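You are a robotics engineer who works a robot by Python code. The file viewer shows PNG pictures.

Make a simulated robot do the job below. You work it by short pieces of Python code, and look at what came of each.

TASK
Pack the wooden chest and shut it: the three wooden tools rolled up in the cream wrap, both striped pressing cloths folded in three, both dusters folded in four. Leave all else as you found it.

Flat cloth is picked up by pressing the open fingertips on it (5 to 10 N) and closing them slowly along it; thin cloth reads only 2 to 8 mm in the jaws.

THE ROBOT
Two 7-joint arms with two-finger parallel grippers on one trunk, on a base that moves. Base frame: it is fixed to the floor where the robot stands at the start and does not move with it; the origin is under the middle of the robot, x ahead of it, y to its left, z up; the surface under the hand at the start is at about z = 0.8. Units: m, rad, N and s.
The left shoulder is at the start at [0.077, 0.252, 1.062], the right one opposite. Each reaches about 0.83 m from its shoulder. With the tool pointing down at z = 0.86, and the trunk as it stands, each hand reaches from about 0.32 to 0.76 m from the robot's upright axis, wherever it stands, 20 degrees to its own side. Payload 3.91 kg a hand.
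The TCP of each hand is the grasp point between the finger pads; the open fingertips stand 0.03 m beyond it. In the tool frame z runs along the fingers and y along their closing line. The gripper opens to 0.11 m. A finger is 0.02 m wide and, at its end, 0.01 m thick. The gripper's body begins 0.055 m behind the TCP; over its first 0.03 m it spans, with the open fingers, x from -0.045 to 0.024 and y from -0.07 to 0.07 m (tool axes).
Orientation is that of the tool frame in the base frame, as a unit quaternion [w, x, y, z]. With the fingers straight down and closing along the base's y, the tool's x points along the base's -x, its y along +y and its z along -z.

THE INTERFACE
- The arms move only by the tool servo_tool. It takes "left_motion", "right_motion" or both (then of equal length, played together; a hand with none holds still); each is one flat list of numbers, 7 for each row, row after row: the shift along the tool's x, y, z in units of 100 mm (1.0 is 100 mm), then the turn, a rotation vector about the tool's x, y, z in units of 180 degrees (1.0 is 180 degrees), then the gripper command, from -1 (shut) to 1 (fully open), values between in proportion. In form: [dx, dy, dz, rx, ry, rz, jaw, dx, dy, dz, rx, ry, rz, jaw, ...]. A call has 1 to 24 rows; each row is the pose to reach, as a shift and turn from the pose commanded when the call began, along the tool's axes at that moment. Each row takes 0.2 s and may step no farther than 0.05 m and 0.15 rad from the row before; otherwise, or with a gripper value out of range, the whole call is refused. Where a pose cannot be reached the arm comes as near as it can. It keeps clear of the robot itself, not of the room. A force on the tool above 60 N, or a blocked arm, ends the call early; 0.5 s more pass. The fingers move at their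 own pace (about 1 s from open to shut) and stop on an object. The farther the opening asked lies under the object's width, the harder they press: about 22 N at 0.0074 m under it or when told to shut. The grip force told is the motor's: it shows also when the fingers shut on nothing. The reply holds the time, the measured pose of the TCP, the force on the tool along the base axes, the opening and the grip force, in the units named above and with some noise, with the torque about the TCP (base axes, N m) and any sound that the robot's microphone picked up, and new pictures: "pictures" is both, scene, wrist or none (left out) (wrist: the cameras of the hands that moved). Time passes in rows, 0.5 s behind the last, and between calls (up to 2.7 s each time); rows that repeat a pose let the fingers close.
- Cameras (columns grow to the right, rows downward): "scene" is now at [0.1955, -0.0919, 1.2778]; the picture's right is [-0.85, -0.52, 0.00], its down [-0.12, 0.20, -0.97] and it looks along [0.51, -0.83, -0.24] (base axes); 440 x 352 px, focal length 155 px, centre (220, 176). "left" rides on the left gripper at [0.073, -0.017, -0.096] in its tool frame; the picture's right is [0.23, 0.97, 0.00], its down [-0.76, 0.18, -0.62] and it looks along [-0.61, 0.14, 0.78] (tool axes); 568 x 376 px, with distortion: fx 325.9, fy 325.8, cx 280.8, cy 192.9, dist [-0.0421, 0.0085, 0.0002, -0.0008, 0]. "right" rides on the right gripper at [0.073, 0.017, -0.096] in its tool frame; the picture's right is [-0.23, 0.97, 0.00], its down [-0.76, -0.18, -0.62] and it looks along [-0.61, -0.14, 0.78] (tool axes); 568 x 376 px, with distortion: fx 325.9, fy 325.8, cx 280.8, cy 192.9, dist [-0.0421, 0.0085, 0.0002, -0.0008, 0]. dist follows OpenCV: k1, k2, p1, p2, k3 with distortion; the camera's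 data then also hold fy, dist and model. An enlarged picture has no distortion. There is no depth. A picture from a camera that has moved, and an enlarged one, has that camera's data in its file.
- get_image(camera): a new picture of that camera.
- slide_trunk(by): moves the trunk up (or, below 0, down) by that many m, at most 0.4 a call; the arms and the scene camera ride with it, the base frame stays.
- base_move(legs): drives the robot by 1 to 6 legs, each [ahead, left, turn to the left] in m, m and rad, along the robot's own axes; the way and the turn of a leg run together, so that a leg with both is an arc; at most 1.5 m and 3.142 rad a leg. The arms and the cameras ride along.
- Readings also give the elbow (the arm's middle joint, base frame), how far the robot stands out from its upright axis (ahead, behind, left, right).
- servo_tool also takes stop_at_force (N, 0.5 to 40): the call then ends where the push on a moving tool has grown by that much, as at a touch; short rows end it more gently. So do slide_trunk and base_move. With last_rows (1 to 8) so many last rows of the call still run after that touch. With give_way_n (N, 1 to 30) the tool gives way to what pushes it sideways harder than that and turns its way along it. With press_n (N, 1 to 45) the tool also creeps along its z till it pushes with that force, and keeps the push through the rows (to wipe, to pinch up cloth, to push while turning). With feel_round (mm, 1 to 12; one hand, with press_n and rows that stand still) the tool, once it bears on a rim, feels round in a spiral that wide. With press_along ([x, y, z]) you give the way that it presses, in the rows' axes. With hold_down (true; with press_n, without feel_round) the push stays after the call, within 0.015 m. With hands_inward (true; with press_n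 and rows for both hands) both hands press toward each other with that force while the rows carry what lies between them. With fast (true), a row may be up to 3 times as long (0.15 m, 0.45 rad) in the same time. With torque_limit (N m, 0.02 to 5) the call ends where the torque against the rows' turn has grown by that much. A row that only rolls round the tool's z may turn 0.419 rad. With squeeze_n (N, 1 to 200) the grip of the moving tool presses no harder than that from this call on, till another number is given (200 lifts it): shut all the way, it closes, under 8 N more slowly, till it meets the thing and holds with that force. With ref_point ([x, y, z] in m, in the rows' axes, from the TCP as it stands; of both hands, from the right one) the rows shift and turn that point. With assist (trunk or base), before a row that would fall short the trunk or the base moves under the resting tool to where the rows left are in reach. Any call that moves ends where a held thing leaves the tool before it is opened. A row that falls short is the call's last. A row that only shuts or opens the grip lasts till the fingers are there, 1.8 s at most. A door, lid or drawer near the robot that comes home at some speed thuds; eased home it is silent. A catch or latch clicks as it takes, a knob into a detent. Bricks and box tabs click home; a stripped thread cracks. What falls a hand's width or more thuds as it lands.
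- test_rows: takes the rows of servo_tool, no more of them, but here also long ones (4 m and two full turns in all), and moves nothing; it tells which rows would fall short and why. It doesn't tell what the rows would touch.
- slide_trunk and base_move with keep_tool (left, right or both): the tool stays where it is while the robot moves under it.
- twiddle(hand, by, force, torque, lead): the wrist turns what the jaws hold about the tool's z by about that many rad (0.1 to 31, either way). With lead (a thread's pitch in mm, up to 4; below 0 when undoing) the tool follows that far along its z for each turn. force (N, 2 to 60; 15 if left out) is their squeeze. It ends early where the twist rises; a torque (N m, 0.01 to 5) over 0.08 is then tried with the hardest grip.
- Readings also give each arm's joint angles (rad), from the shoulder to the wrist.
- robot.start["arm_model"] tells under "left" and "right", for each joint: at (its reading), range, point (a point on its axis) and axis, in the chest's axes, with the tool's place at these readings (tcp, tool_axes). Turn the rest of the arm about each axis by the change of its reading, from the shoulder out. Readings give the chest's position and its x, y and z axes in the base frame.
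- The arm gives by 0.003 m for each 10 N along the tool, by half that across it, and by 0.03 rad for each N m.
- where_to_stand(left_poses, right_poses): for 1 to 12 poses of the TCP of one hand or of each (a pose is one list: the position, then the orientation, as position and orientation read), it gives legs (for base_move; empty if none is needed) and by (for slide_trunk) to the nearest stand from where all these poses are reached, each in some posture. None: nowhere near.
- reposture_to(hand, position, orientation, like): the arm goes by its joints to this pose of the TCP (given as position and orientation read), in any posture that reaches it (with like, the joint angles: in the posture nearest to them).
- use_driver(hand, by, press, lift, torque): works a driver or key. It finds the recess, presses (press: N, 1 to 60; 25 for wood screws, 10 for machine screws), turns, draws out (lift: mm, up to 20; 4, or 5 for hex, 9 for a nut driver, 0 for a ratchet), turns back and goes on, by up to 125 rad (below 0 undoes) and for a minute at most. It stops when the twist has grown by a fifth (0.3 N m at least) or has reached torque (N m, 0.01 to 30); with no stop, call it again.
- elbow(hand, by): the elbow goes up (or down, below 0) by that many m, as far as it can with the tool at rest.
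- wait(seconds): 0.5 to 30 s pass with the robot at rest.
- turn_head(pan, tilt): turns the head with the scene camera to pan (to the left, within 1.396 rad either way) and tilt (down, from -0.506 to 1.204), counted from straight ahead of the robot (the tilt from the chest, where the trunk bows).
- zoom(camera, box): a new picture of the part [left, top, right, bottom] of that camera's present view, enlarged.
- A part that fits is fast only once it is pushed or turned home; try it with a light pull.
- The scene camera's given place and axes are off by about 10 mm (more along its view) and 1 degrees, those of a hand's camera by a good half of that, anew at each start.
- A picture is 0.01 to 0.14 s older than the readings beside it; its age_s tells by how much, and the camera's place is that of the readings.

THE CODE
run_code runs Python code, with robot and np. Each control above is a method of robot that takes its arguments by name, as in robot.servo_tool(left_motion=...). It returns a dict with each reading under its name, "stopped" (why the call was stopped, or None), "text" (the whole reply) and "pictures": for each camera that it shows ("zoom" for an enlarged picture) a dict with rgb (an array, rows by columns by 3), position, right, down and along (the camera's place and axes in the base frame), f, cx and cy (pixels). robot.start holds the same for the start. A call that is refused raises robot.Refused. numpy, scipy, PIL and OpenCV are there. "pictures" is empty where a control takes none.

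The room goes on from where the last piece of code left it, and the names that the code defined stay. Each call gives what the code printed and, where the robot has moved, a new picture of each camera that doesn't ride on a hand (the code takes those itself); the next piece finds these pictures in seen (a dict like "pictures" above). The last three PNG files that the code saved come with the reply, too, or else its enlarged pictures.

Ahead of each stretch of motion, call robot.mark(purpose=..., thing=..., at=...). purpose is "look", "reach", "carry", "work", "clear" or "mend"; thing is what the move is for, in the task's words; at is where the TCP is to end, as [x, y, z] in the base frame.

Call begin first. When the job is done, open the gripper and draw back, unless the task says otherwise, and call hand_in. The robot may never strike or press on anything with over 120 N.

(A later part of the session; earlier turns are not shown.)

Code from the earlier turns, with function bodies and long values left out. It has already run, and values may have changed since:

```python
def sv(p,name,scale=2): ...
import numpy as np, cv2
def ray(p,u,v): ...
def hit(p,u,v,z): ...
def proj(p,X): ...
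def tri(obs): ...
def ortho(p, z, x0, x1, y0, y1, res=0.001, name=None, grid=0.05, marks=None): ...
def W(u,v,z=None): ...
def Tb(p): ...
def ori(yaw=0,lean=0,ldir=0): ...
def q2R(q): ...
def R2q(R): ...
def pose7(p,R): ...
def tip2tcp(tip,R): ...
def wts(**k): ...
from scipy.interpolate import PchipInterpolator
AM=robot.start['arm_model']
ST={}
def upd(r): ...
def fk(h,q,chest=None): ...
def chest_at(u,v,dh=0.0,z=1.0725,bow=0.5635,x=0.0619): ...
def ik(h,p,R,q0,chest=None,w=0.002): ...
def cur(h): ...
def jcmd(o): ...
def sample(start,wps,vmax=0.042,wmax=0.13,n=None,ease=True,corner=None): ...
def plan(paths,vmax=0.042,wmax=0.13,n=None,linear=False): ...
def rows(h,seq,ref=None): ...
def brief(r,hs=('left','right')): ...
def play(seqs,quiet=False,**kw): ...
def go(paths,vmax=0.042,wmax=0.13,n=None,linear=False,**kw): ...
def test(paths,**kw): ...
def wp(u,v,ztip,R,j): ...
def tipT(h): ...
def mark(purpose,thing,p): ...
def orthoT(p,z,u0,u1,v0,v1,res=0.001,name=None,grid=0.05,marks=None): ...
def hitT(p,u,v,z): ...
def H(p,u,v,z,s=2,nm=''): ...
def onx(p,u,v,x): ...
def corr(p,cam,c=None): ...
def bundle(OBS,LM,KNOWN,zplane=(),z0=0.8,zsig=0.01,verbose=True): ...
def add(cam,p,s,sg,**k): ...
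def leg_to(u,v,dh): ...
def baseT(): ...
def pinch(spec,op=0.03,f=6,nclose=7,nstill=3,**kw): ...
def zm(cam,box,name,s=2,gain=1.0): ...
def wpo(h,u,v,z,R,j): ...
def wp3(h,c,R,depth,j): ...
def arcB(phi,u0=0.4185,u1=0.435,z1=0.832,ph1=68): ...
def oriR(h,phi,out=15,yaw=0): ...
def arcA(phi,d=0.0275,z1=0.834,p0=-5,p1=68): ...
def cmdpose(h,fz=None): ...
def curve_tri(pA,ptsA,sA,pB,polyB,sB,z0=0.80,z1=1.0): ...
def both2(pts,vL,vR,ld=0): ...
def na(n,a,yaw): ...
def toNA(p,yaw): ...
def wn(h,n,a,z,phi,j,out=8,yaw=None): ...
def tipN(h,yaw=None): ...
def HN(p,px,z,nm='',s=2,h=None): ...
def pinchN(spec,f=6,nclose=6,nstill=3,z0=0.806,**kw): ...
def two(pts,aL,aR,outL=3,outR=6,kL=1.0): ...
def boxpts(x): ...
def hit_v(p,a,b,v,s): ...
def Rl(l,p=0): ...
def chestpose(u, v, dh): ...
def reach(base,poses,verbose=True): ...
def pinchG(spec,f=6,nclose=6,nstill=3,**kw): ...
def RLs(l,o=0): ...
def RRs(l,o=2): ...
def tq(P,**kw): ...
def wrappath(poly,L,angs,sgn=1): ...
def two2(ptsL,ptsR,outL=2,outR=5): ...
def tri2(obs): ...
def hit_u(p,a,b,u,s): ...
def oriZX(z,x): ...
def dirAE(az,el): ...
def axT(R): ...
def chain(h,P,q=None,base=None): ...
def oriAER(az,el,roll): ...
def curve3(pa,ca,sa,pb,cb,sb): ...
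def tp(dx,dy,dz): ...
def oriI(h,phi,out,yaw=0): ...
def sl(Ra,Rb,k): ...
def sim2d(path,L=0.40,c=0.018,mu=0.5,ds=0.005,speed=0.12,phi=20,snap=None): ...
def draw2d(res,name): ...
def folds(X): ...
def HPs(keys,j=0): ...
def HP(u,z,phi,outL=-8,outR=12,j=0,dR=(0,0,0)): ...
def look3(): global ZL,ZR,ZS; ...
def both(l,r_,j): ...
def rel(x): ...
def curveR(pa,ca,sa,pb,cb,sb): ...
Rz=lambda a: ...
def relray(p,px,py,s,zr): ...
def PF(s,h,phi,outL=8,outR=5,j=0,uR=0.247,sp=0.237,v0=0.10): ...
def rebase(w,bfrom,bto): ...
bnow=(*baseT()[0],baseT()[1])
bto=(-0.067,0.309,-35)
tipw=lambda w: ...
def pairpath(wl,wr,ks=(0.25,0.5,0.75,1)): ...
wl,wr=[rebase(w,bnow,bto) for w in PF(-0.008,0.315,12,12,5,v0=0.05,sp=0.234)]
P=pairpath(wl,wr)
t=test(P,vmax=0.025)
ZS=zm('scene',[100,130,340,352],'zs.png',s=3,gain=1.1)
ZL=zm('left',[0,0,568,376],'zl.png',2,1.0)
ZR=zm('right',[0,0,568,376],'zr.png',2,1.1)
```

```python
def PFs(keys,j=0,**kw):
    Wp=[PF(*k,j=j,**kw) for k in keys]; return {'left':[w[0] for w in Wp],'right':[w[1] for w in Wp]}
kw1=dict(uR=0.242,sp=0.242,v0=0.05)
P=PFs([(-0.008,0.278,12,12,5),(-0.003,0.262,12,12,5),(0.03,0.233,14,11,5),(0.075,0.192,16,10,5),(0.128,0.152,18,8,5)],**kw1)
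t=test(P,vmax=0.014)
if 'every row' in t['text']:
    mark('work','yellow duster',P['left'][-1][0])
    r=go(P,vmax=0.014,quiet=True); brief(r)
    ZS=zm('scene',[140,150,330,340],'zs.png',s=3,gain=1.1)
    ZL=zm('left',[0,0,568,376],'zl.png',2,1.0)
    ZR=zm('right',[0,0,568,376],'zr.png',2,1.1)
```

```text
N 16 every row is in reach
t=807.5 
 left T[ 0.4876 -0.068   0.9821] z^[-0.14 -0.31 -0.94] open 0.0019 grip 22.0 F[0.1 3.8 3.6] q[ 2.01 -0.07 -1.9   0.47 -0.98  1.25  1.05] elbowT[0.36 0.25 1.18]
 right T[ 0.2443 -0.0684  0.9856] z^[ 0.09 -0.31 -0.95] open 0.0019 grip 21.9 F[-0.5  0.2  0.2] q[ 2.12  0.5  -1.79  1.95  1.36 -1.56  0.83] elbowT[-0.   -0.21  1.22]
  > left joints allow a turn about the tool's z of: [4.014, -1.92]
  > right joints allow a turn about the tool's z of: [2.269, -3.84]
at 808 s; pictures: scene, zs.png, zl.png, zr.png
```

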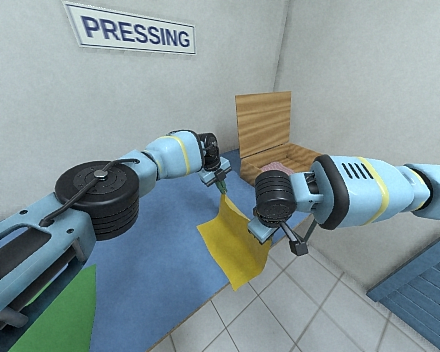

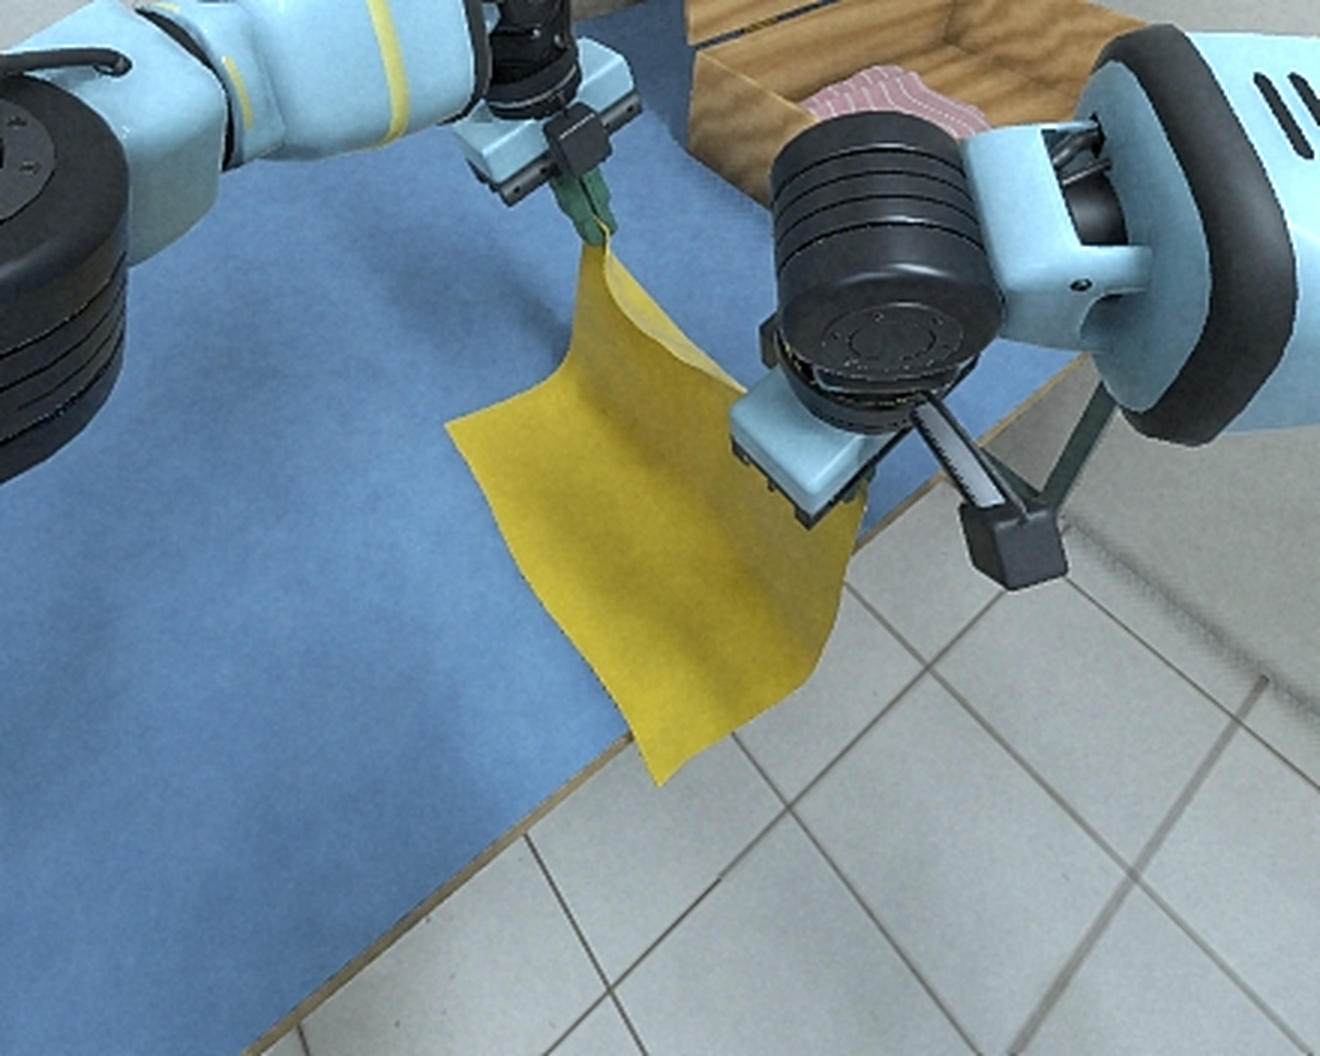

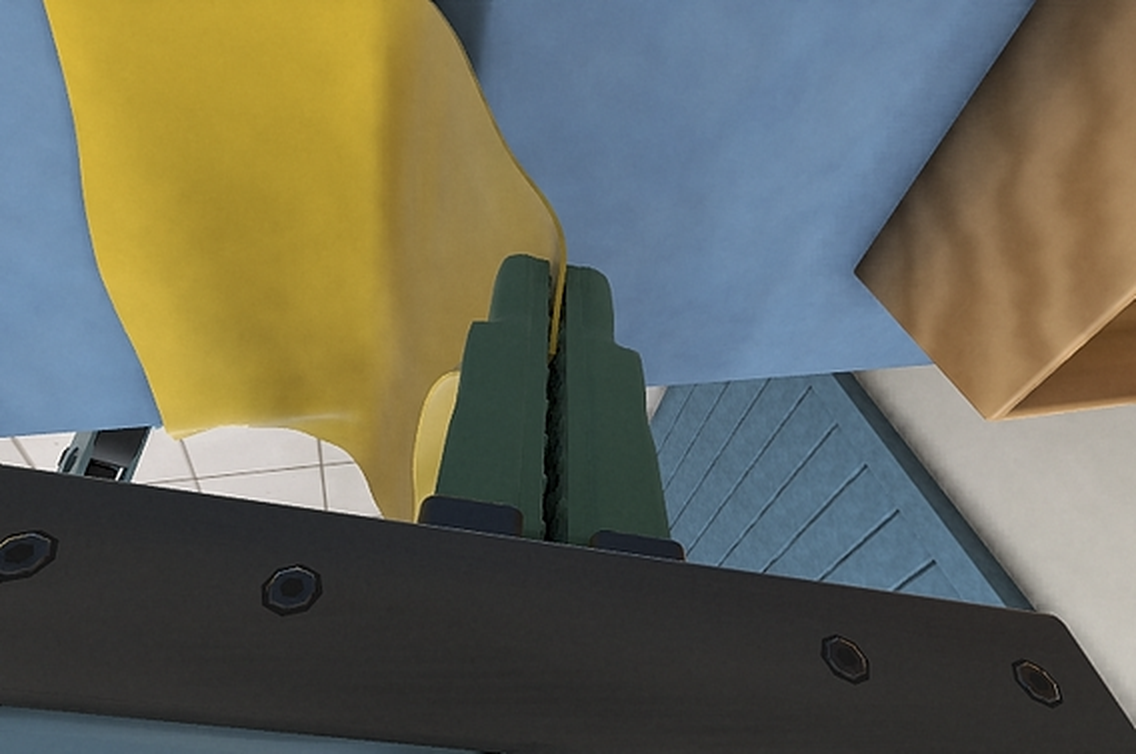

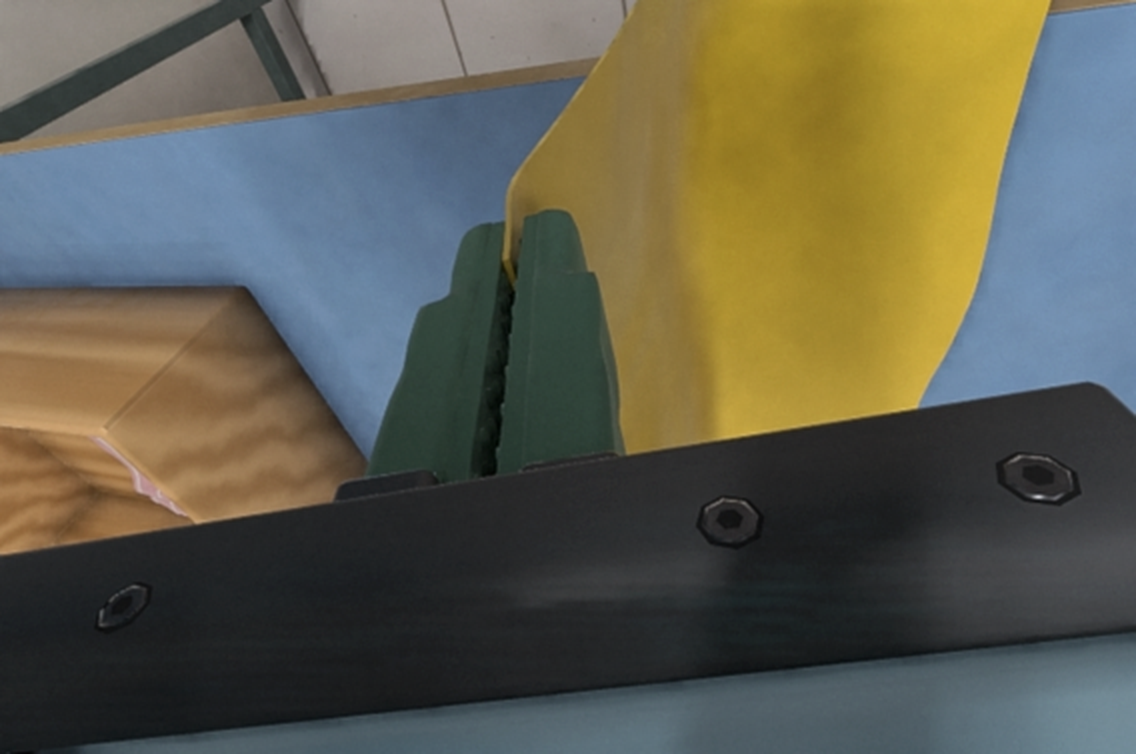

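```python
for nm,px in [('far c',(444,427)),('hem',(520,568)),('hem',(590,665)),('at edge',(632,733)),('far side',(530,390))]: H(ZS,px[0],px[1],0.801,3,nm)
print('near c',*tri2([(ZS,659,786,3),(ZL,178,439,2)]))
for nm,px in [('hem',(45,0)),('hem',(80,160)),('hem',(100,275)),('at edge',(162,420))]: H(ZL,px[0],px[1],0.803,2,'L '+nm)
for nm,px in [('at edge',(1047,13)),('hem',(1005,150)),('hem',(978,285)),('hem',(918,408))]: H(ZR,px[0],px[1],0.806,2,'R '+nm)
```

```text
far c [0.5057 0.0446 0.801 ]
hem [0.378  0.0548 0.801 ]
hem [0.3027 0.0515 0.801 ]
at edge [0.2595 0.0528 0.801 ]
far side [ 0.4989 -0.029   0.801 ]
near c [0.2342 0.0544 0.7884] [0.0016, 0.0016]
L hem [0.4777 0.0474 0.803 ]
L hem [0.4232 0.0526 0.803 ]
L hem [0.3694 0.0595 0.803 ]
L at edge [0.2708 0.0555 0.803 ]
R at edge [0.2624 0.0452 0.806 ]
R hem [0.3076 0.044  0.806 ]
R hem [0.3688 0.0477 0.806 ]
R hem [0.4482 0.0366 0.806 ]
at 808 s; pictures: none, as the robot has not moved
```

```python
P=PFs([(0.145,0.140,22,3,5),(0.133,0.127,23,3,5),(0.079,0.076,25,5,5),(0.028,0.030,27,8,5)],**kw1)
t=test(P,vmax=0.014)
if 'every row' in t['text']:
    mark('work','yellow duster',P['left'][-1][0])
    r=go(P,vmax=0.014,quiet=True); brief(r)
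    ZS=zm('scene',[170,190,300,310],'zs.png',s=3,gain=1.1)
    ZL=zm('left',[0,0,568,376],'zl.png',2,1.0)
    ZR=zm('right',[0,0,568,376],'zr.png',2,1.1)
```

```text
N 14 every row is in reach
t=811.2 
 left T[0.4886 0.0352 0.8582] z^[-0.15 -0.44 -0.88] open 0.0019 grip 22.6 F[-0.3  3.6  3.8] q[ 1.92  0.4  -2.    1.19 -1.09  0.73  1.14] elbowT[0.44 0.39 1.15]
 right T[0.2444 0.0352 0.862 ] z^[ 0.08 -0.45 -0.89] open 0.0019 grip 22.4 F[-0.8  0.4  0. ] q[ 1.9   0.13 -1.96  1.86  1.13 -1.61  1.18] elbowT[ 0.09 -0.13  1.15]
  > left joints allow a turn about the tool's z of: [4.189, -2.269]
  > right joints allow a turn about the tool's z of: [2.094, -4.189]
at 812 s; pictures: scene, zs.png, zl.png, zr.png
```

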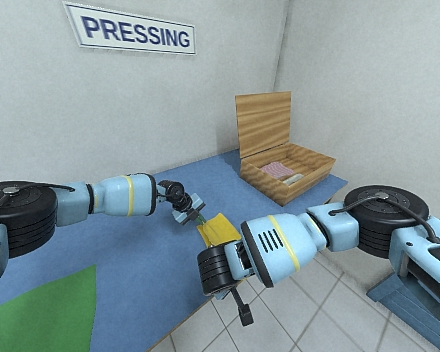

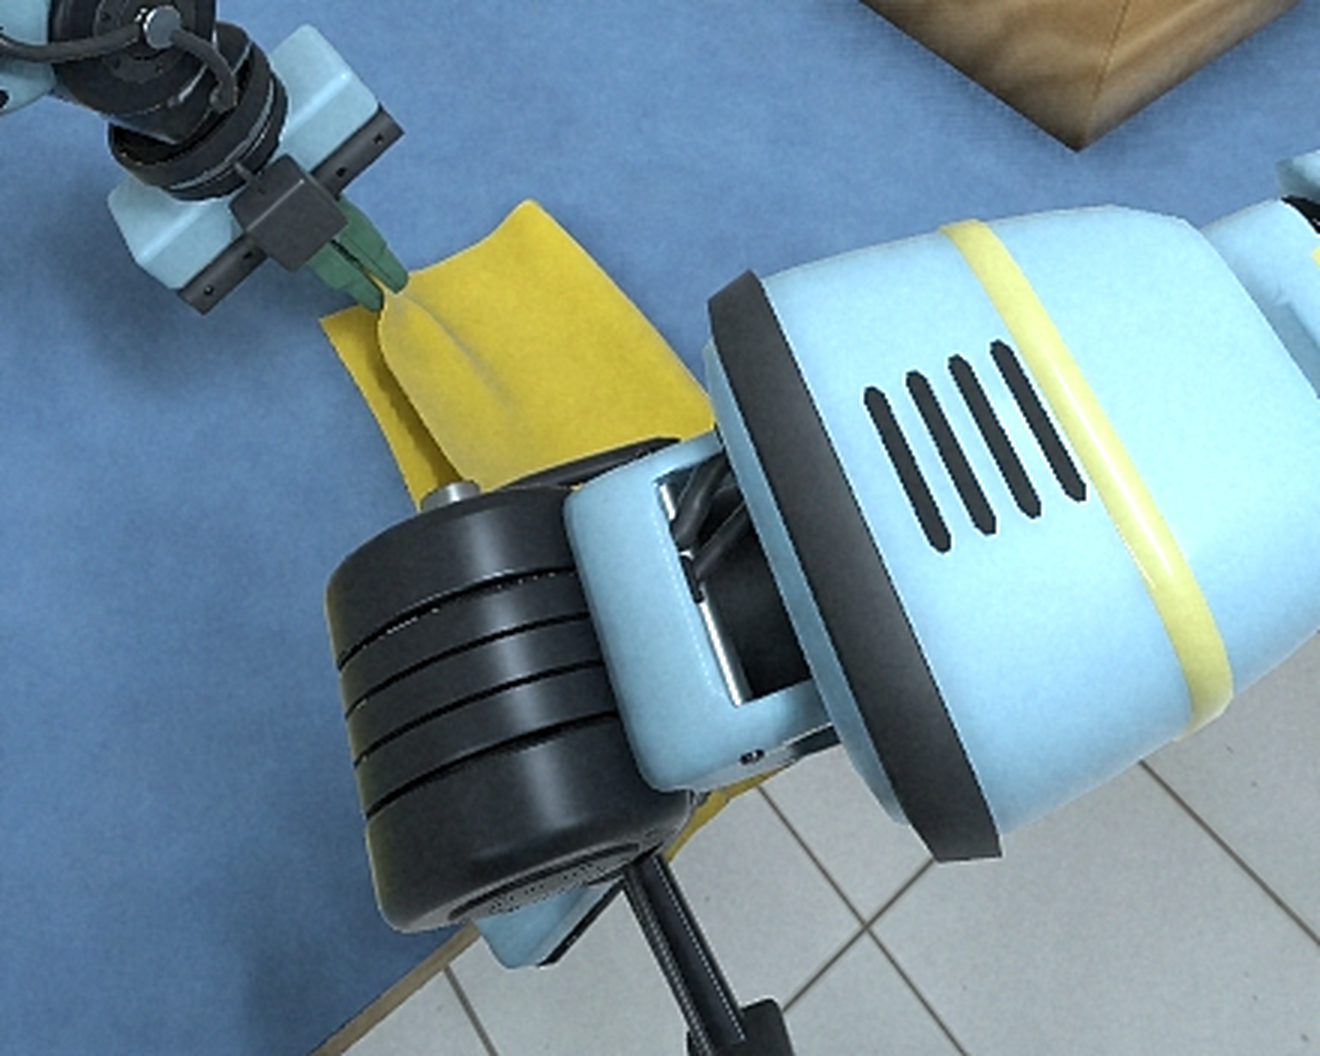

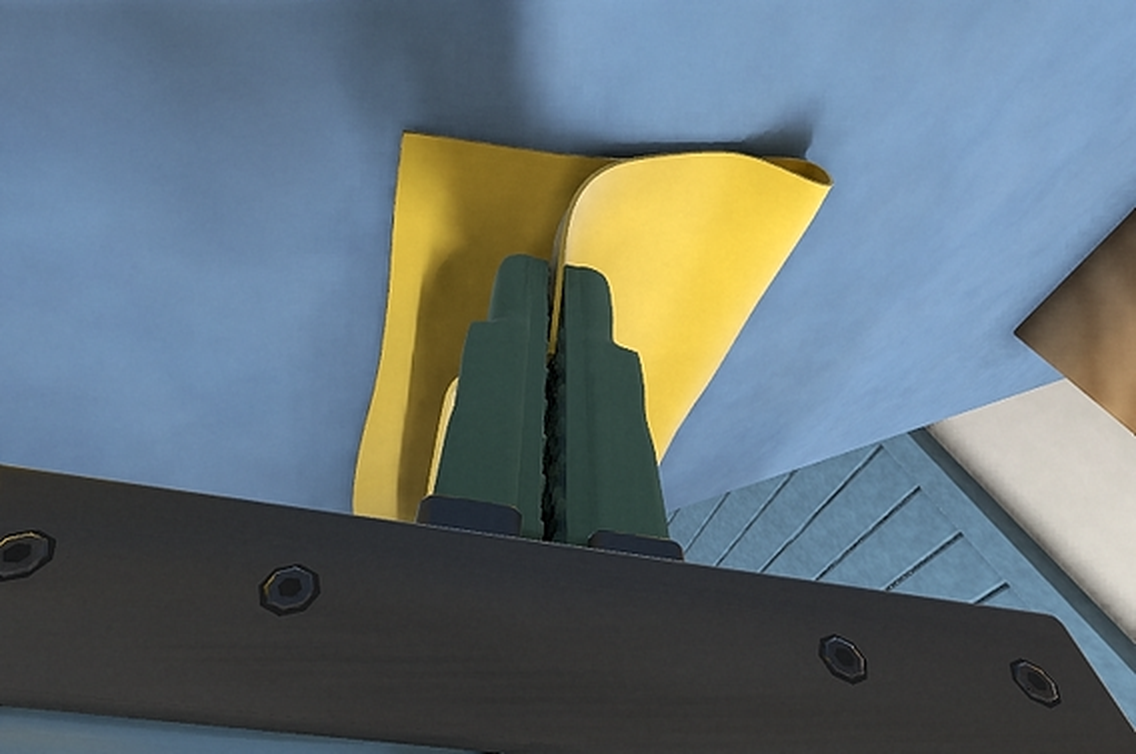

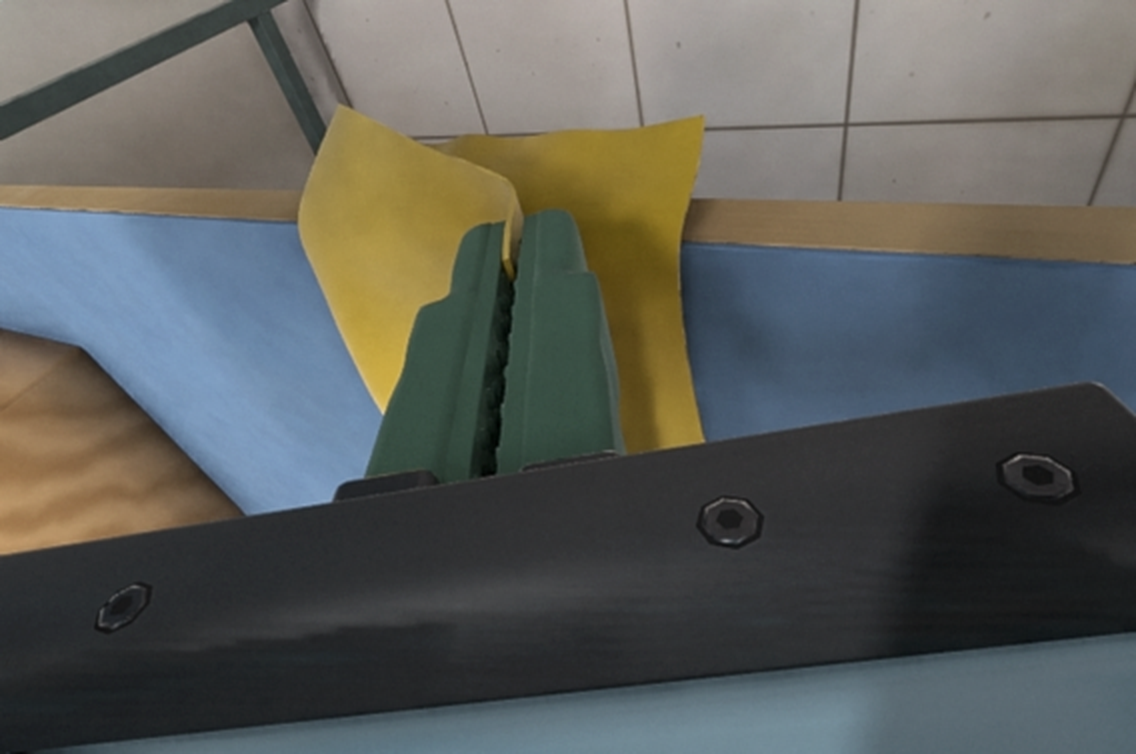

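```python
for nm,px,z in [('hem c',(404,130),0.803),('fold',(832,183),0.812),('fold',(700,400),0.808)]: H(ZL,px[0],px[1],z,2,'L '+nm)
for nm,px,z in [('hem at edge',(682,240),0.806),('fold at edge',(299,220),0.81),('hem c',(704,115),0.792),('fold c',(341,105),0.792),('fold',(383,412),0.81)]: H(ZR,px[0],px[1],z,2,'R '+nm)
print(tipT('left'),tipT('right'))
```

```text
L hem c [0.5092 0.048  0.803 ]
L fold [ 0.4987 -0.0783  0.812 ]
L fold [ 0.3938 -0.0818  0.808 ]
R hem at edge [0.259  0.0454 0.806 ]
R fold at edge [ 0.2559 -0.0802  0.81  ]
R hem c [0.2353 0.0483 0.792 ]
R fold c [ 0.2279 -0.0594  0.792 ]
R fold [ 0.351  -0.0962  0.81  ]
[0.48417186 0.02188901 0.83169076] [0.24681828 0.02174134 0.83528051]
at 812 s; pictures: none, as the robot has not moved
```

```python
def PF2(sL,sR,h,phi,j,dR=0):
    return PF(sL,h,phi,8,5,j=j,**kw1)[0], PF(sR,h,phi,8,5,j=j,**dict(kw1,uR=0.242+dR))[1]
S=[PF2(0.023,0.021,0.020,29,0),PF2(0.020,0.017,0.011,30,0)]
r=play({'left':[s[0] for s in S],'right':[s[1] for s in S]},quiet=True); brief(r)
mark('clear','yellow duster',PF2(-0.03,-0.03,0.08,30,0.02)[0][0])
S=[PF2(0.018,0.015,0.012,30,0.008),PF2(0.014,0.012,0.014,30,0.016),PF2(0.003,0.001,0.020,30,0.018),PF2(-0.014,-0.014,0.04,30,0.02),PF2(-0.025,-0.025,0.075,30,0.022)]
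r=play({'left':[s[0] for s in S],'right':[s[1] for s in S]},quiet=True); brief(r)
ZL=zm('left',[0,0,568,376],'zl.png',2,1.0)
ZR=zm('right',[0,0,568,376],'zr.png',2,1.1)
```

```text
t=812.5 
 left T[0.4879 0.0442 0.8399] z^[-0.14 -0.5  -0.85] open 0.0021 grip 22.0 F[-0.5  3.3  3.6] q[ 1.87  0.45 -2.    1.24 -1.12  0.64  1.11] elbowT[0.44 0.41 1.14]
 right T[0.2441 0.0487 0.8421] z^[ 0.08 -0.5  -0.86] open 0.0019 grip 22.2 F[-0.7 -0.3  0.4] q[ 1.85  0.06 -2.    1.81  1.09 -1.64  1.23] elbowT[ 0.1  -0.11  1.13]
  > left joints allow a turn about the tool's z of: [4.189, -2.443]
  > right joints allow a turn about the tool's z of: [2.094, -4.363]
t=814.5 
 left T[0.4881 0.0903 0.9019] z^[-0.14 -0.49 -0.86] open 0.0220 grip 0.0 F[-0.3  3.2  3.6] q[ 2.03  0.62 -2.03  1.49 -1.16  0.68  1.22] elbowT[0.45 0.46 1.18]
 right T[0.2442 0.0894 0.9055] z^[ 0.09 -0.5  -0.86] open 0.0219 grip 0.1 F[-0.6 -0.1  0.2] q[ 1.94 -0.01 -1.88  1.87  1.22 -1.76  1.27] elbowT[ 0.12 -0.09  1.16]
  > left joints allow a turn about the tool's z of: [4.189, -2.269]
  > right joints allow a turn about the tool's z of: [1.745, -4.363]
at 814 s; pictures: scene, zl.png, zr.png
```

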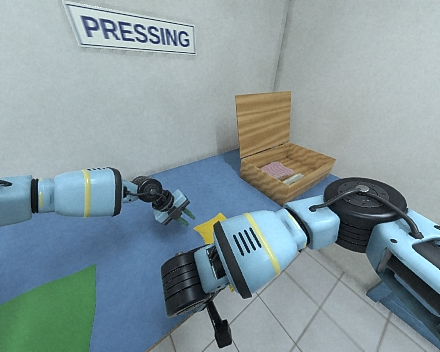

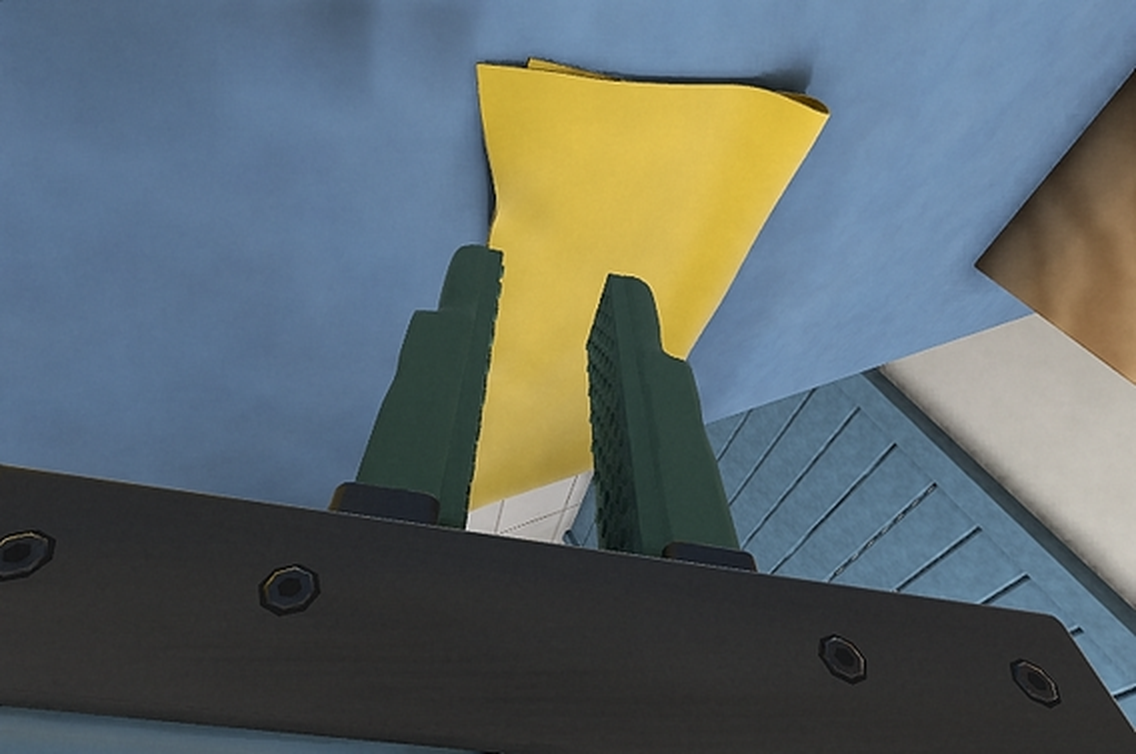

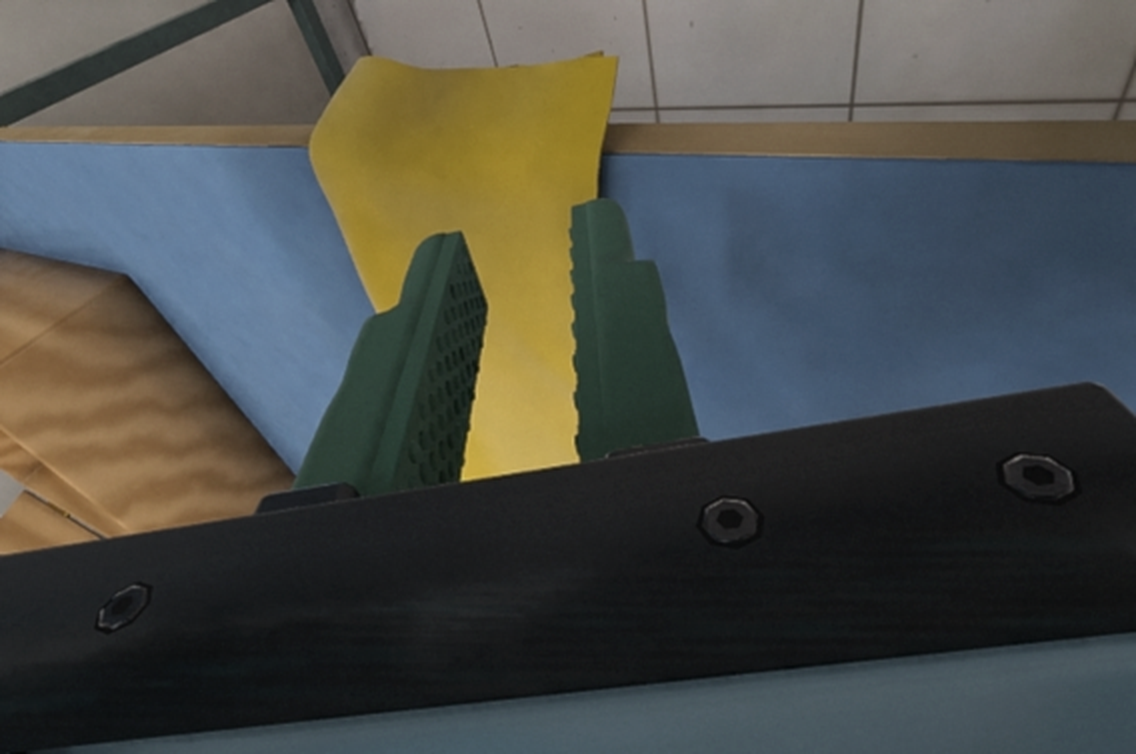

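```python
def moved(p,h,w):
    """camera dict p (taken at the present pose of hand h) as it was at pose w"""
    p0,R0_=cur(h); dR=w[1]*R0_.inv(); q=dict(p); q['position']=w[0]+dR.apply(np.array(p['position'])-p0)
    for k in('right','down','along'): q[k]=dR.apply(np.array(p[k],float))
    return q
ZRp=moved(ZR,'right',wp(0.24682,0.02174,0.83528,oriR('right',27,5,-90),0))
print('hem c',*tri2([(ZRp,704,115,2),(ZR,603,51,2)])); print('fold c',*tri2([(ZRp,341,105,2),(ZR,360,57,2)])); print('fold at edge',*tri2([(ZRp,299,220,2),(ZR,309,147,2)]))
def HG(v,u,z,el,side,j,az=12):
    return wp(u,v,z,oriAER(-az*side,el,90*side),j)
for b in [(-0.30,-0.02,0),(-0.34,-0.02,0)]:
    print(b)
    ql=chain('left',[wp(0.24,0.09,0.88,oriAER(-40,-45,110),0),HG(0.05,0.20,0.83,-10,1,0.04),HG(0.035,0.25,0.795,18,1,0.04),wp(0.28,0.035,0.92,oriR('left',60,12),0),wp(0.30,0.035,1.12,oriR('left',30,10),0)],base=b)
    qr=chain('right',[wp(0.15,-0.06,0.87,oriAER(0,-50,-45),0),HG(-0.08,0.20,0.83,-10,-1,0.04),HG(-0.065,0.25,0.795,18,-1,0.04),wp(0.28,-0.065,0.92,oriR('right',60,12),0),wp(0.30,-0.065,1.12,oriR('right',30,12),0)],base=b)
print(axT(oriAER(-12,0,90)),axT(oriR('left',90,12)))
```

```text
hem c [0.2407 0.0436 0.7783] [0.0009, 0.0009]
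fold c [ 0.256  -0.1381  0.7169] [0.0038, 0.0038]
fold at edge [ 0.2632 -0.0943  0.7998] [0.0012, 0.0012]
(-0.3, -0.02, 0)
left [ 1.66  0.84 -1.65  2.01 -2.43  0.74  2.01] 0.0 elb [-0.01  0.46  1.1 ] wr [0.12 0.19 1.04]
left [ 0.05 -0.36 -0.17  1.94 -2.86  0.31  0.89] 0.0 elb [-0.32  0.11  0.88] wr [-0.01  0.09  0.87]
left [ 0.4  -0.07 -0.41  1.23 -2.86 -0.65  1.23] 0.0 elb [-0.21  0.2   0.85] wr [0.05 0.08 0.73]
left [ 1.55  0.55 -1.5   1.97 -2.86  1.22  3.  ] 0.0218 elb [0.03 0.38 1.06] wr [0.11 0.08 1.05]
left [ 1.92  0.37 -1.12  1.63 -2.01  1.65  2.66] 0.0 elb [0.08 0.33 1.18] wr [0.19 0.07 1.31]
right [ 1.96  0.26 -2.05  2.15  0.65 -1.5   1.32] 0.0 elb [ 0.08 -0.33  1.16] wr [ 0.01 -0.06  1.04]
right [ 1.83  0.13 -2.57  1.93 -0.25 -1.71  0.9 ] 0.0 elb [ 0.08 -0.3   1.11] wr [-0.01 -0.12  0.87]
right [ 1.47  0.01 -2.57  1.22 -0.61 -1.8   1.02] 0.0 elb [ 0.04 -0.26  1.  ] wr [ 0.05 -0.11  0.73]
right [ 2.17  0.3  -2.3   1.98  0.24 -1.12  0.69] 0.0 elb [ 0.08 -0.35  1.22] wr [ 0.09 -0.11  1.03]
right [ 2.3   0.44 -1.64  1.63  1.47 -1.24 -0.37] 0.0 elb [ 0.05 -0.38  1.28] wr [ 0.19 -0.11  1.31]
(-0.34, -0.02, 0)
left [ 1.72  0.78 -1.69  1.86 -2.31  0.67  1.92] 0.0 elb [-0.04  0.45  1.11] wr [0.12 0.19 1.04]
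left [ 0.18 -0.38 -0.12  1.84 -2.86  0.33  0.89] 0.0 elb [-0.32  0.11  0.87] wr [-0.01  0.09  0.87]
left [ 0.53 -0.09 -0.39  1.08 -2.86 -0.67  1.26] 0.0 elb [-0.21  0.19  0.85] wr [0.05 0.08 0.73]
left [ 1.59  0.52 -1.52  1.83 -2.86  1.11  3.  ] 0.0153 elb [-0.    0.37  1.07] wr [0.1  0.08 1.04]
left [ 1.95  0.32 -1.14  1.45 -2.01  1.58  2.55] 0.0 elb [0.04 0.31 1.18] wr [0.19 0.07 1.31]
right [ 1.97  0.28 -2.03  2.04  0.67 -1.4   1.22] 0.0 elb [ 0.04 -0.34  1.17] wr [ 0.01 -0.06  1.04]
right [ 1.86  0.12 -2.57  1.84 -0.23 -1.59  0.93] 0.0 elb [ 0.04 -0.3   1.12] wr [-0.01 -0.12  0.87]
right [ 1.47 -0.01 -2.57  1.07 -0.58 -1.68  1.09] 0.0 elb [-0.   -0.25  1.  ] wr [ 0.05 -0.11  0.73]
right [ 2.22  0.23 -2.38  1.84  0.26 -0.98  0.76] 0.0 elb [ 0.04 -0.33  1.24] wr [ 0.09 -0.11  1.03]
right [ 2.3   0.38 -1.67  1.45  1.51 -1.2  -0.5 ] 0.0 elb [ 0.02 -0.37  1.28] wr [ 0.19 -0.11  1.31]
[[ 0.21  0.98  0.  ]
 [ 0.   -0.    1.  ]
 [ 0.98 -0.21 -0.  ]] [[ 0.21  0.98 -0.  ]
 [ 0.    0.    1.  ]
 [ 0.98 -0.21 -0.  ]]
at 814 s; pictures: none, as the robot has not moved
```

```python
lg=leg_to(-0.32,-0.02,0); print(lg)
mark('reach','yellow duster',W(0.22,0.035,0.79))
r=upd(robot.base_move(legs=[lg])); print(r['stopped'],baseT()); brief(r); print(tipT('left'),tipT('right'))
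PS=corr(r['pictures']['scene'],'scene')
ZS=zm('scene',[160,170,290,290],'zs.png',s=3,gain=1.1)
```

```text
[-0.1347637098507782, -0.39843172384663383, 0.6172310870445841]
None (array([-0.315, -0.023]), 0.7)
t=818.8 
 left T[0.2678 0.1251 0.902 ] z^[ 0.18 -0.48 -0.86] open 0.0220 grip 0.0 F[-2.1  2.8  3.5] q[ 2.03  0.62 -2.03  1.49 -1.16  0.68  1.22] elbowT[0.02 0.4  1.19]
 right T[ 0.0705 -0.0185  0.9054] z^[ 0.36 -0.35 -0.86] open 0.0219 grip 0.1 F[-0.5 -0.4  0.5] q[ 1.94 -0.01 -1.88  1.87  1.22 -1.76  1.27] elbowT[ 0.07 -0.24  1.16]
[0.27316858 0.11072134 0.87621801] [ 0.08149169 -0.0290845   0.87955915]
at 819 s; pictures: scene, zs.png
```

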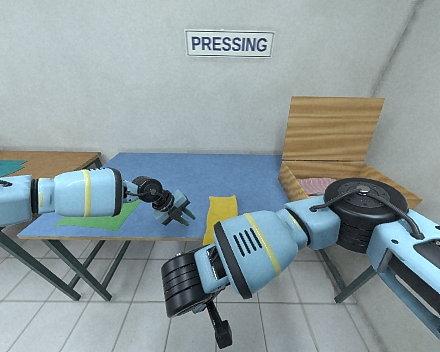

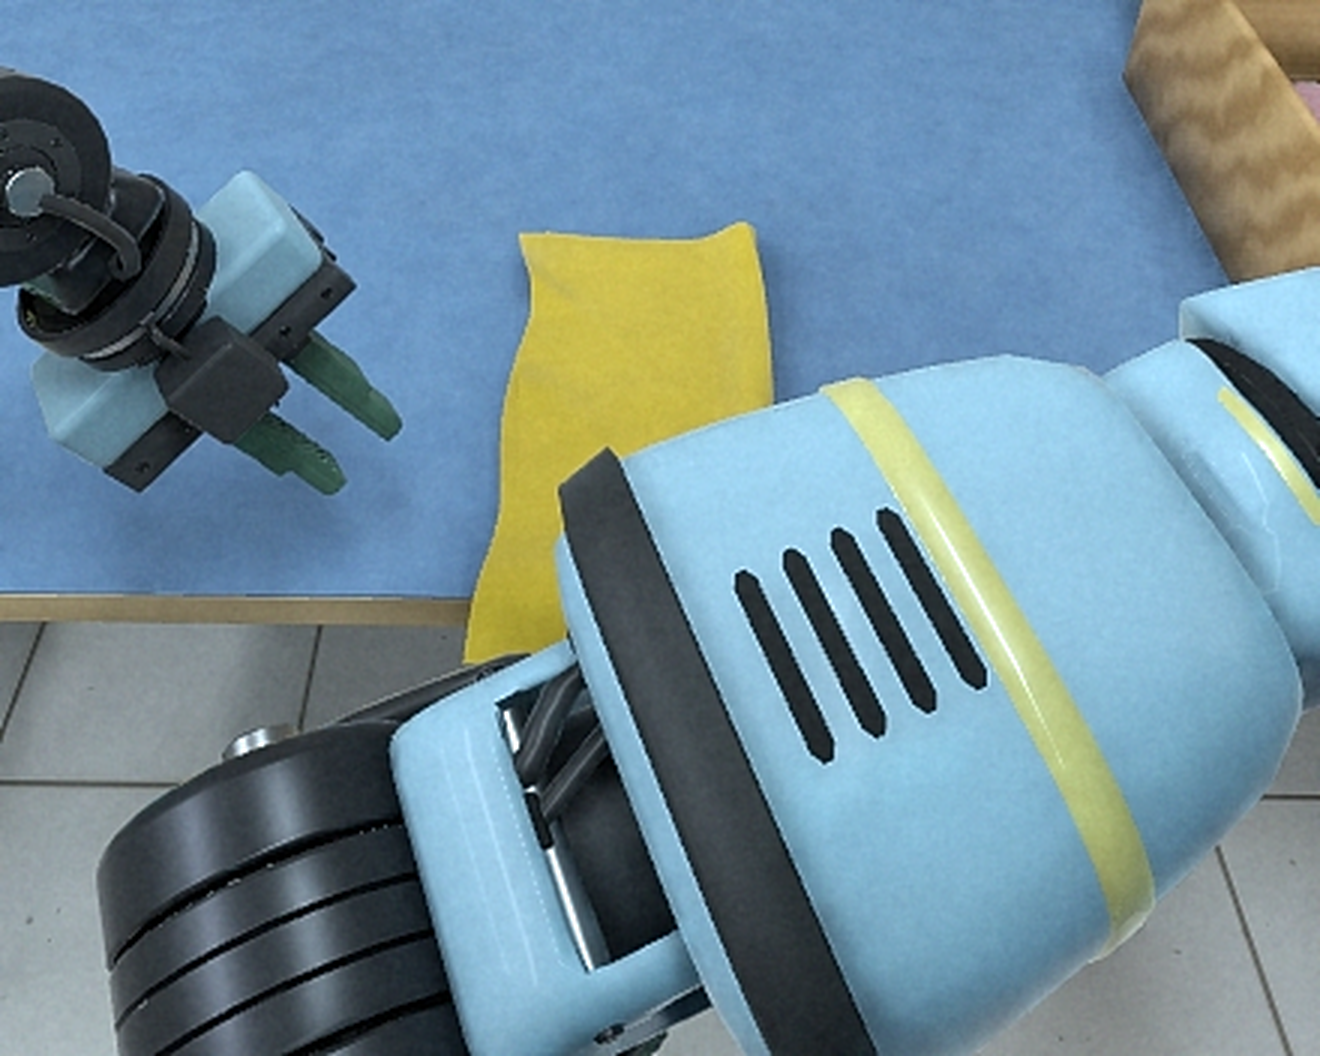

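```python
ch=chestpose(*baseT()[0],baseT()[1])
def sols(h,w,n=30,seed=0):
    rng=np.random.default_rng(seed); rg=np.array(AM[h]['range']); out=[]
    for i in range(n):
        q=rng.uniform(rg[:,0],rg[:,1])
        for _ in range(3): q,e=ik(h,w[0],w[1],q,ch)
        if e<5e-4: out.append(q)
    return sorted(out,key=lambda q:q[0])
wL=HG(0.040,0.205,0.78,20,1,0.04); wR=HG(-0.072,0.205,0.78,20,-1,0.04)
for q in sols('left',wL,40): 
    rg=np.array(AM['left']['range']); print(q.round(2),'m %.2f'%np.minimum(q-rg[:,0],rg[:,1]-q).min(),Tb(fk('left',q,ch)[2][3]).round(2))
t=test({'right':[wR]})
```

```text
[ 0.32 -0.4   0.13  1.19 -0.67  0.84 -1.35] m 0.00 [-0.26  0.1   0.87]
[ 0.32 -0.4   0.13  1.19 -0.67  0.84 -1.35] m 0.00 [-0.26  0.1   0.87]
[ 0.32 -0.4   0.13  1.19 -0.67  0.84 -1.35] m 0.00 [-0.26  0.1   0.87]
[ 0.32 -0.4   0.13  1.19 -0.67  0.84 -1.35] m 0.00 [-0.26  0.1   0.87]
[ 0.32 -0.4   0.13  1.19  2.48 -0.84  1.79] m 0.00 [-0.26  0.1   0.87]
[ 0.32 -0.4   0.13  1.19  2.48 -0.84  1.79] m 0.00 [-0.26  0.1   0.87]
[ 0.32 -0.4   0.13  1.19  2.48 -0.84  1.79] m 0.00 [-0.26  0.1   0.87]
[ 0.36 -0.08 -0.37  1.19  0.16  0.75 -1.82] m 0.32 [-0.25  0.19  0.85]
[ 0.36 -0.07 -0.4   1.19  0.21  0.75 -1.85] m 0.34 [-0.25  0.2   0.85]
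[ 0.37 -0.04 -0.44  1.19 -2.86 -0.76  1.25] m 0.00 [-0.24  0.2   0.85]
[ 0.37 -0.04 -0.44  1.19 -2.86 -0.76  1.25] m 0.00 [-0.24  0.2   0.85]
[ 0.39 -0.02 -0.49  1.19  0.35  0.77 -1.94] m 0.39 [-0.24  0.21  0.85]
[ 0.4   0.02 -0.54  1.19  0.44  0.79 -1.99] m 0.42 [-0.24  0.22  0.85]
[ 0.41  0.02 -0.55  1.19 -2.69 -0.79  1.15] m 0.18 [-0.24  0.22  0.85]
[ 0.42  0.04 -0.58  1.19  0.5   0.8  -2.02] m 0.44 [-0.23  0.23  0.85]
[ 0.45  0.08 -0.67  1.19  0.64  0.83 -2.09] m 0.48 [-0.22  0.24  0.85]
[ 0.53  0.17 -0.87  1.19  0.89  0.92 -2.21] m 0.57 [-0.2   0.26  0.85]
[ 0.56  0.19 -0.91  1.19 -2.19 -0.94  0.91] m 0.59 [-0.19  0.27  0.85]
[ 0.64  0.24 -1.07  1.19  1.12  1.03 -2.3 ] m 0.64 [-0.17  0.28  0.86]
[ 0.85  0.3  -1.46  1.19 -1.67 -1.25  0.78] m 0.70 [-0.12  0.3   0.89]
[ 0.86  0.3  -1.5   1.19 -1.64 -1.27  0.78] m 0.70 [-0.12  0.3   0.89]
[ 0.94  0.3  -1.64  1.19 -1.53 -1.35  0.78] m 0.66 [-0.1  0.3  0.9]
[ 1.04  0.29 -1.81  1.19 -1.39 -1.45  0.79] m 0.56 [-0.07  0.3   0.91]
[ 1.39  0.03 -2.56  1.19  2.45  1.85 -2.12] m 0.00 [0.   0.23 0.98]
[ 1.4   0.03 -2.56  1.19 -0.7  -1.85  1.02] m 0.00 [0.   0.23 0.98]
N 13 every row is in reach
at 819 s; pictures: scene
```

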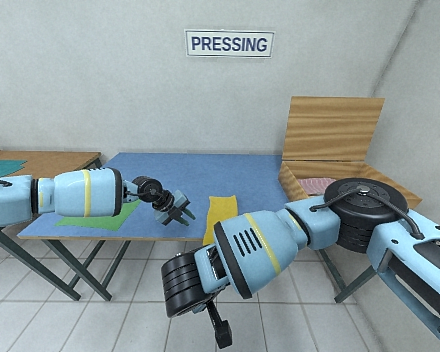

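```python
def jpath(h,qs,n,j0,j1):
    qs=np.array(qs); T=np.linspace(0,1,len(qs)); out=[]
    for s in np.arange(1,n+1)/n:
        q=PchipInterpolator(T,qs)(s); p,R,_=fk(h,q,ch); out.append((p,R,j0+(j1-j0)*s))
    return out
GP=np.array([[0,0.035,0.03],[0,-0.035,0.03],[0.024,0.07,-0.055],[0.024,-0.07,-0.055],[-0.045,0.07,-0.055],[-0.045,-0.07,-0.055],[0.1,0,-0.08]])
def clear(w):
    X=np.array([Tb(w[0]+w[1].apply(g)) for g in GP]); return min(max(x[2]-0.80,0.26-x[0]) for x in X)
qt={}
for h,w in (('left',wL),('right',wR)):
    q=np.array([1.1,0.28,-1.9,1.19,-1.3,-1.5,0.8])
    for _ in range(4): q,e=ik(h,w[0],w[1],q,ch)
    qt[h]=q; print(q.round(2),e)
qmL=np.array([1.6,0.75,-2.0,1.9,-1.15,-0.55,1.0])
JL=jpath('left',[ST['left_joint angles'],qmL,qt['left']],16,0.022,0.04)
JR=jpath('right',[ST['right_joint angles'],qt['right']],16,0.022,0.04)
for a,b in zip(JL,JR): print(tipw(a).round(3),axT(a[1])[2].round(2),'%.3f'%clear(a),'|',tipw(b).round(3),axT(b[1])[2].round(2),'%.3f'%clear(b))
```

```text
[ 1.09  0.27 -1.91  1.19 -1.31 -1.51  0.8 ] 1.1385216983780804e-10
[ 1.08  0.26 -1.9   1.19 -1.3  -1.52  0.78] 1.5455560680320283e-10
[0.248 0.084 0.866] [ 0.2  -0.59 -0.78] 0.044 | [ 0.111 -0.021  0.868] [ 0.44 -0.31 -0.84] 0.132
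[0.227 0.06  0.863] [ 0.24 -0.68 -0.69] 0.048 | [ 0.14  -0.017  0.857] [ 0.53 -0.27 -0.81] 0.105
[0.211 0.04  0.864] [ 0.28 -0.76 -0.59] 0.064 | [ 0.167 -0.016  0.849] [ 0.6  -0.25 -0.76] 0.079
[0.199 0.025 0.868] [ 0.33 -0.8  -0.49] 0.074 | [ 0.192 -0.018  0.842] [ 0.68 -0.23 -0.7 ] 0.062
[0.193 0.016 0.872] [ 0.39 -0.83 -0.4 ] 0.080 | [ 0.215 -0.023  0.836] [ 0.75 -0.22 -0.63] 0.056
[0.19  0.012 0.875] [ 0.46 -0.83 -0.31] 0.082 | [ 0.234 -0.029  0.831] [ 0.81 -0.22 -0.54] 0.035
[0.19  0.014 0.876] [ 0.54 -0.81 -0.23] 0.079 | [ 0.25  -0.037  0.827] [ 0.87 -0.21 -0.45] 0.018
[0.192 0.022 0.874] [ 0.62 -0.77 -0.16] 0.069 | [ 0.262 -0.045  0.824] [ 0.91 -0.2  -0.36] 0.004
[0.196 0.031 0.869] [ 0.69 -0.72 -0.1 ] 0.071 | [ 0.27  -0.054  0.821] [ 0.95 -0.19 -0.26] -0.006
[0.202 0.039 0.86 ] [ 0.76 -0.65 -0.04] 0.064 | [ 0.274 -0.061  0.818] [ 0.97 -0.17 -0.16] -0.012
[0.208 0.046 0.849] [ 0.82 -0.58  0.02] 0.055 | [ 0.273 -0.068  0.814] [ 0.99 -0.14 -0.06] -0.013
[0.214 0.049 0.836] [ 0.86 -0.5   0.08] 0.047 | [ 0.268 -0.073  0.811] [ 0.99 -0.1   0.04] -0.011
[0.217 0.05  0.821] [ 0.89 -0.43  0.14] 0.040 | [ 0.259 -0.075  0.806] [ 0.99 -0.05  0.13] -0.004
[0.217 0.049 0.807] [ 0.92 -0.35  0.2 ] 0.037 | [ 0.245 -0.076  0.799] [0.98 0.02 0.21] 0.008
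[0.214 0.045 0.793] [ 0.92 -0.27  0.27] 0.038 | [ 0.227 -0.075  0.791] [0.95 0.1  0.28] 0.023
[0.205 0.04  0.78 ] [ 0.92 -0.2   0.34] 0.043 | [ 0.205 -0.072  0.78 ] [0.92 0.2  0.34] 0.043
at 819 s; pictures: none, as the robot has not moved
```

```python
tr=tipT('right'); Rc=cur('right')[1]
JR=[wp(*(tr+(tipw(wR)-tr)*k),sl(Rc,wR[1],k),0.022+0.018*k) for k in np.arange(1,17)/16]
JL[-1]=wL
P={'left':JL,'right':JR}
t=test(P,wmax=0.135)
if 'every row' in t['text']:
    r=go(P,wmax=0.135)
    ZS=zm('scene',[175,205,275,285],'zs.png',s=3,gain=1.1)
    ZL=zm('left',[0,0,568,376],'zl.png',2,1.0)
    ZR=zm('right',[0,0,568,376],'zr.png',2,1.1)
```

```text
N 15 every row is in reach
t=822.5 
 left T[0.1775 0.0452 0.7698] z^[ 0.92 -0.19  0.34] open 0.0399 grip 0.1 F[-0.9 -0.8  1.6] q[ 1.12  0.26 -1.96  1.19 -1.27 -1.54  0.8 ] elbowT[-0.06  0.29  0.92]
 right T[ 0.1771 -0.0779  0.7698] z^[0.92 0.19 0.34] open 0.0409 grip 0.1 F[-0.9 -0.2  0.9] q[ 1.39  0.02 -2.56  1.19 -0.68 -1.87  1.01] elbowT[ 0.01 -0.26  0.98]
  > left joints allow a turn about the tool's z of: [4.014, -2.094]
  > right joints allow a turn about the tool's z of: [2.094, -4.014]
 rows 15 err 0.0007
at 823 s; pictures: scene, zs.png, zl.png, zr.png
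```

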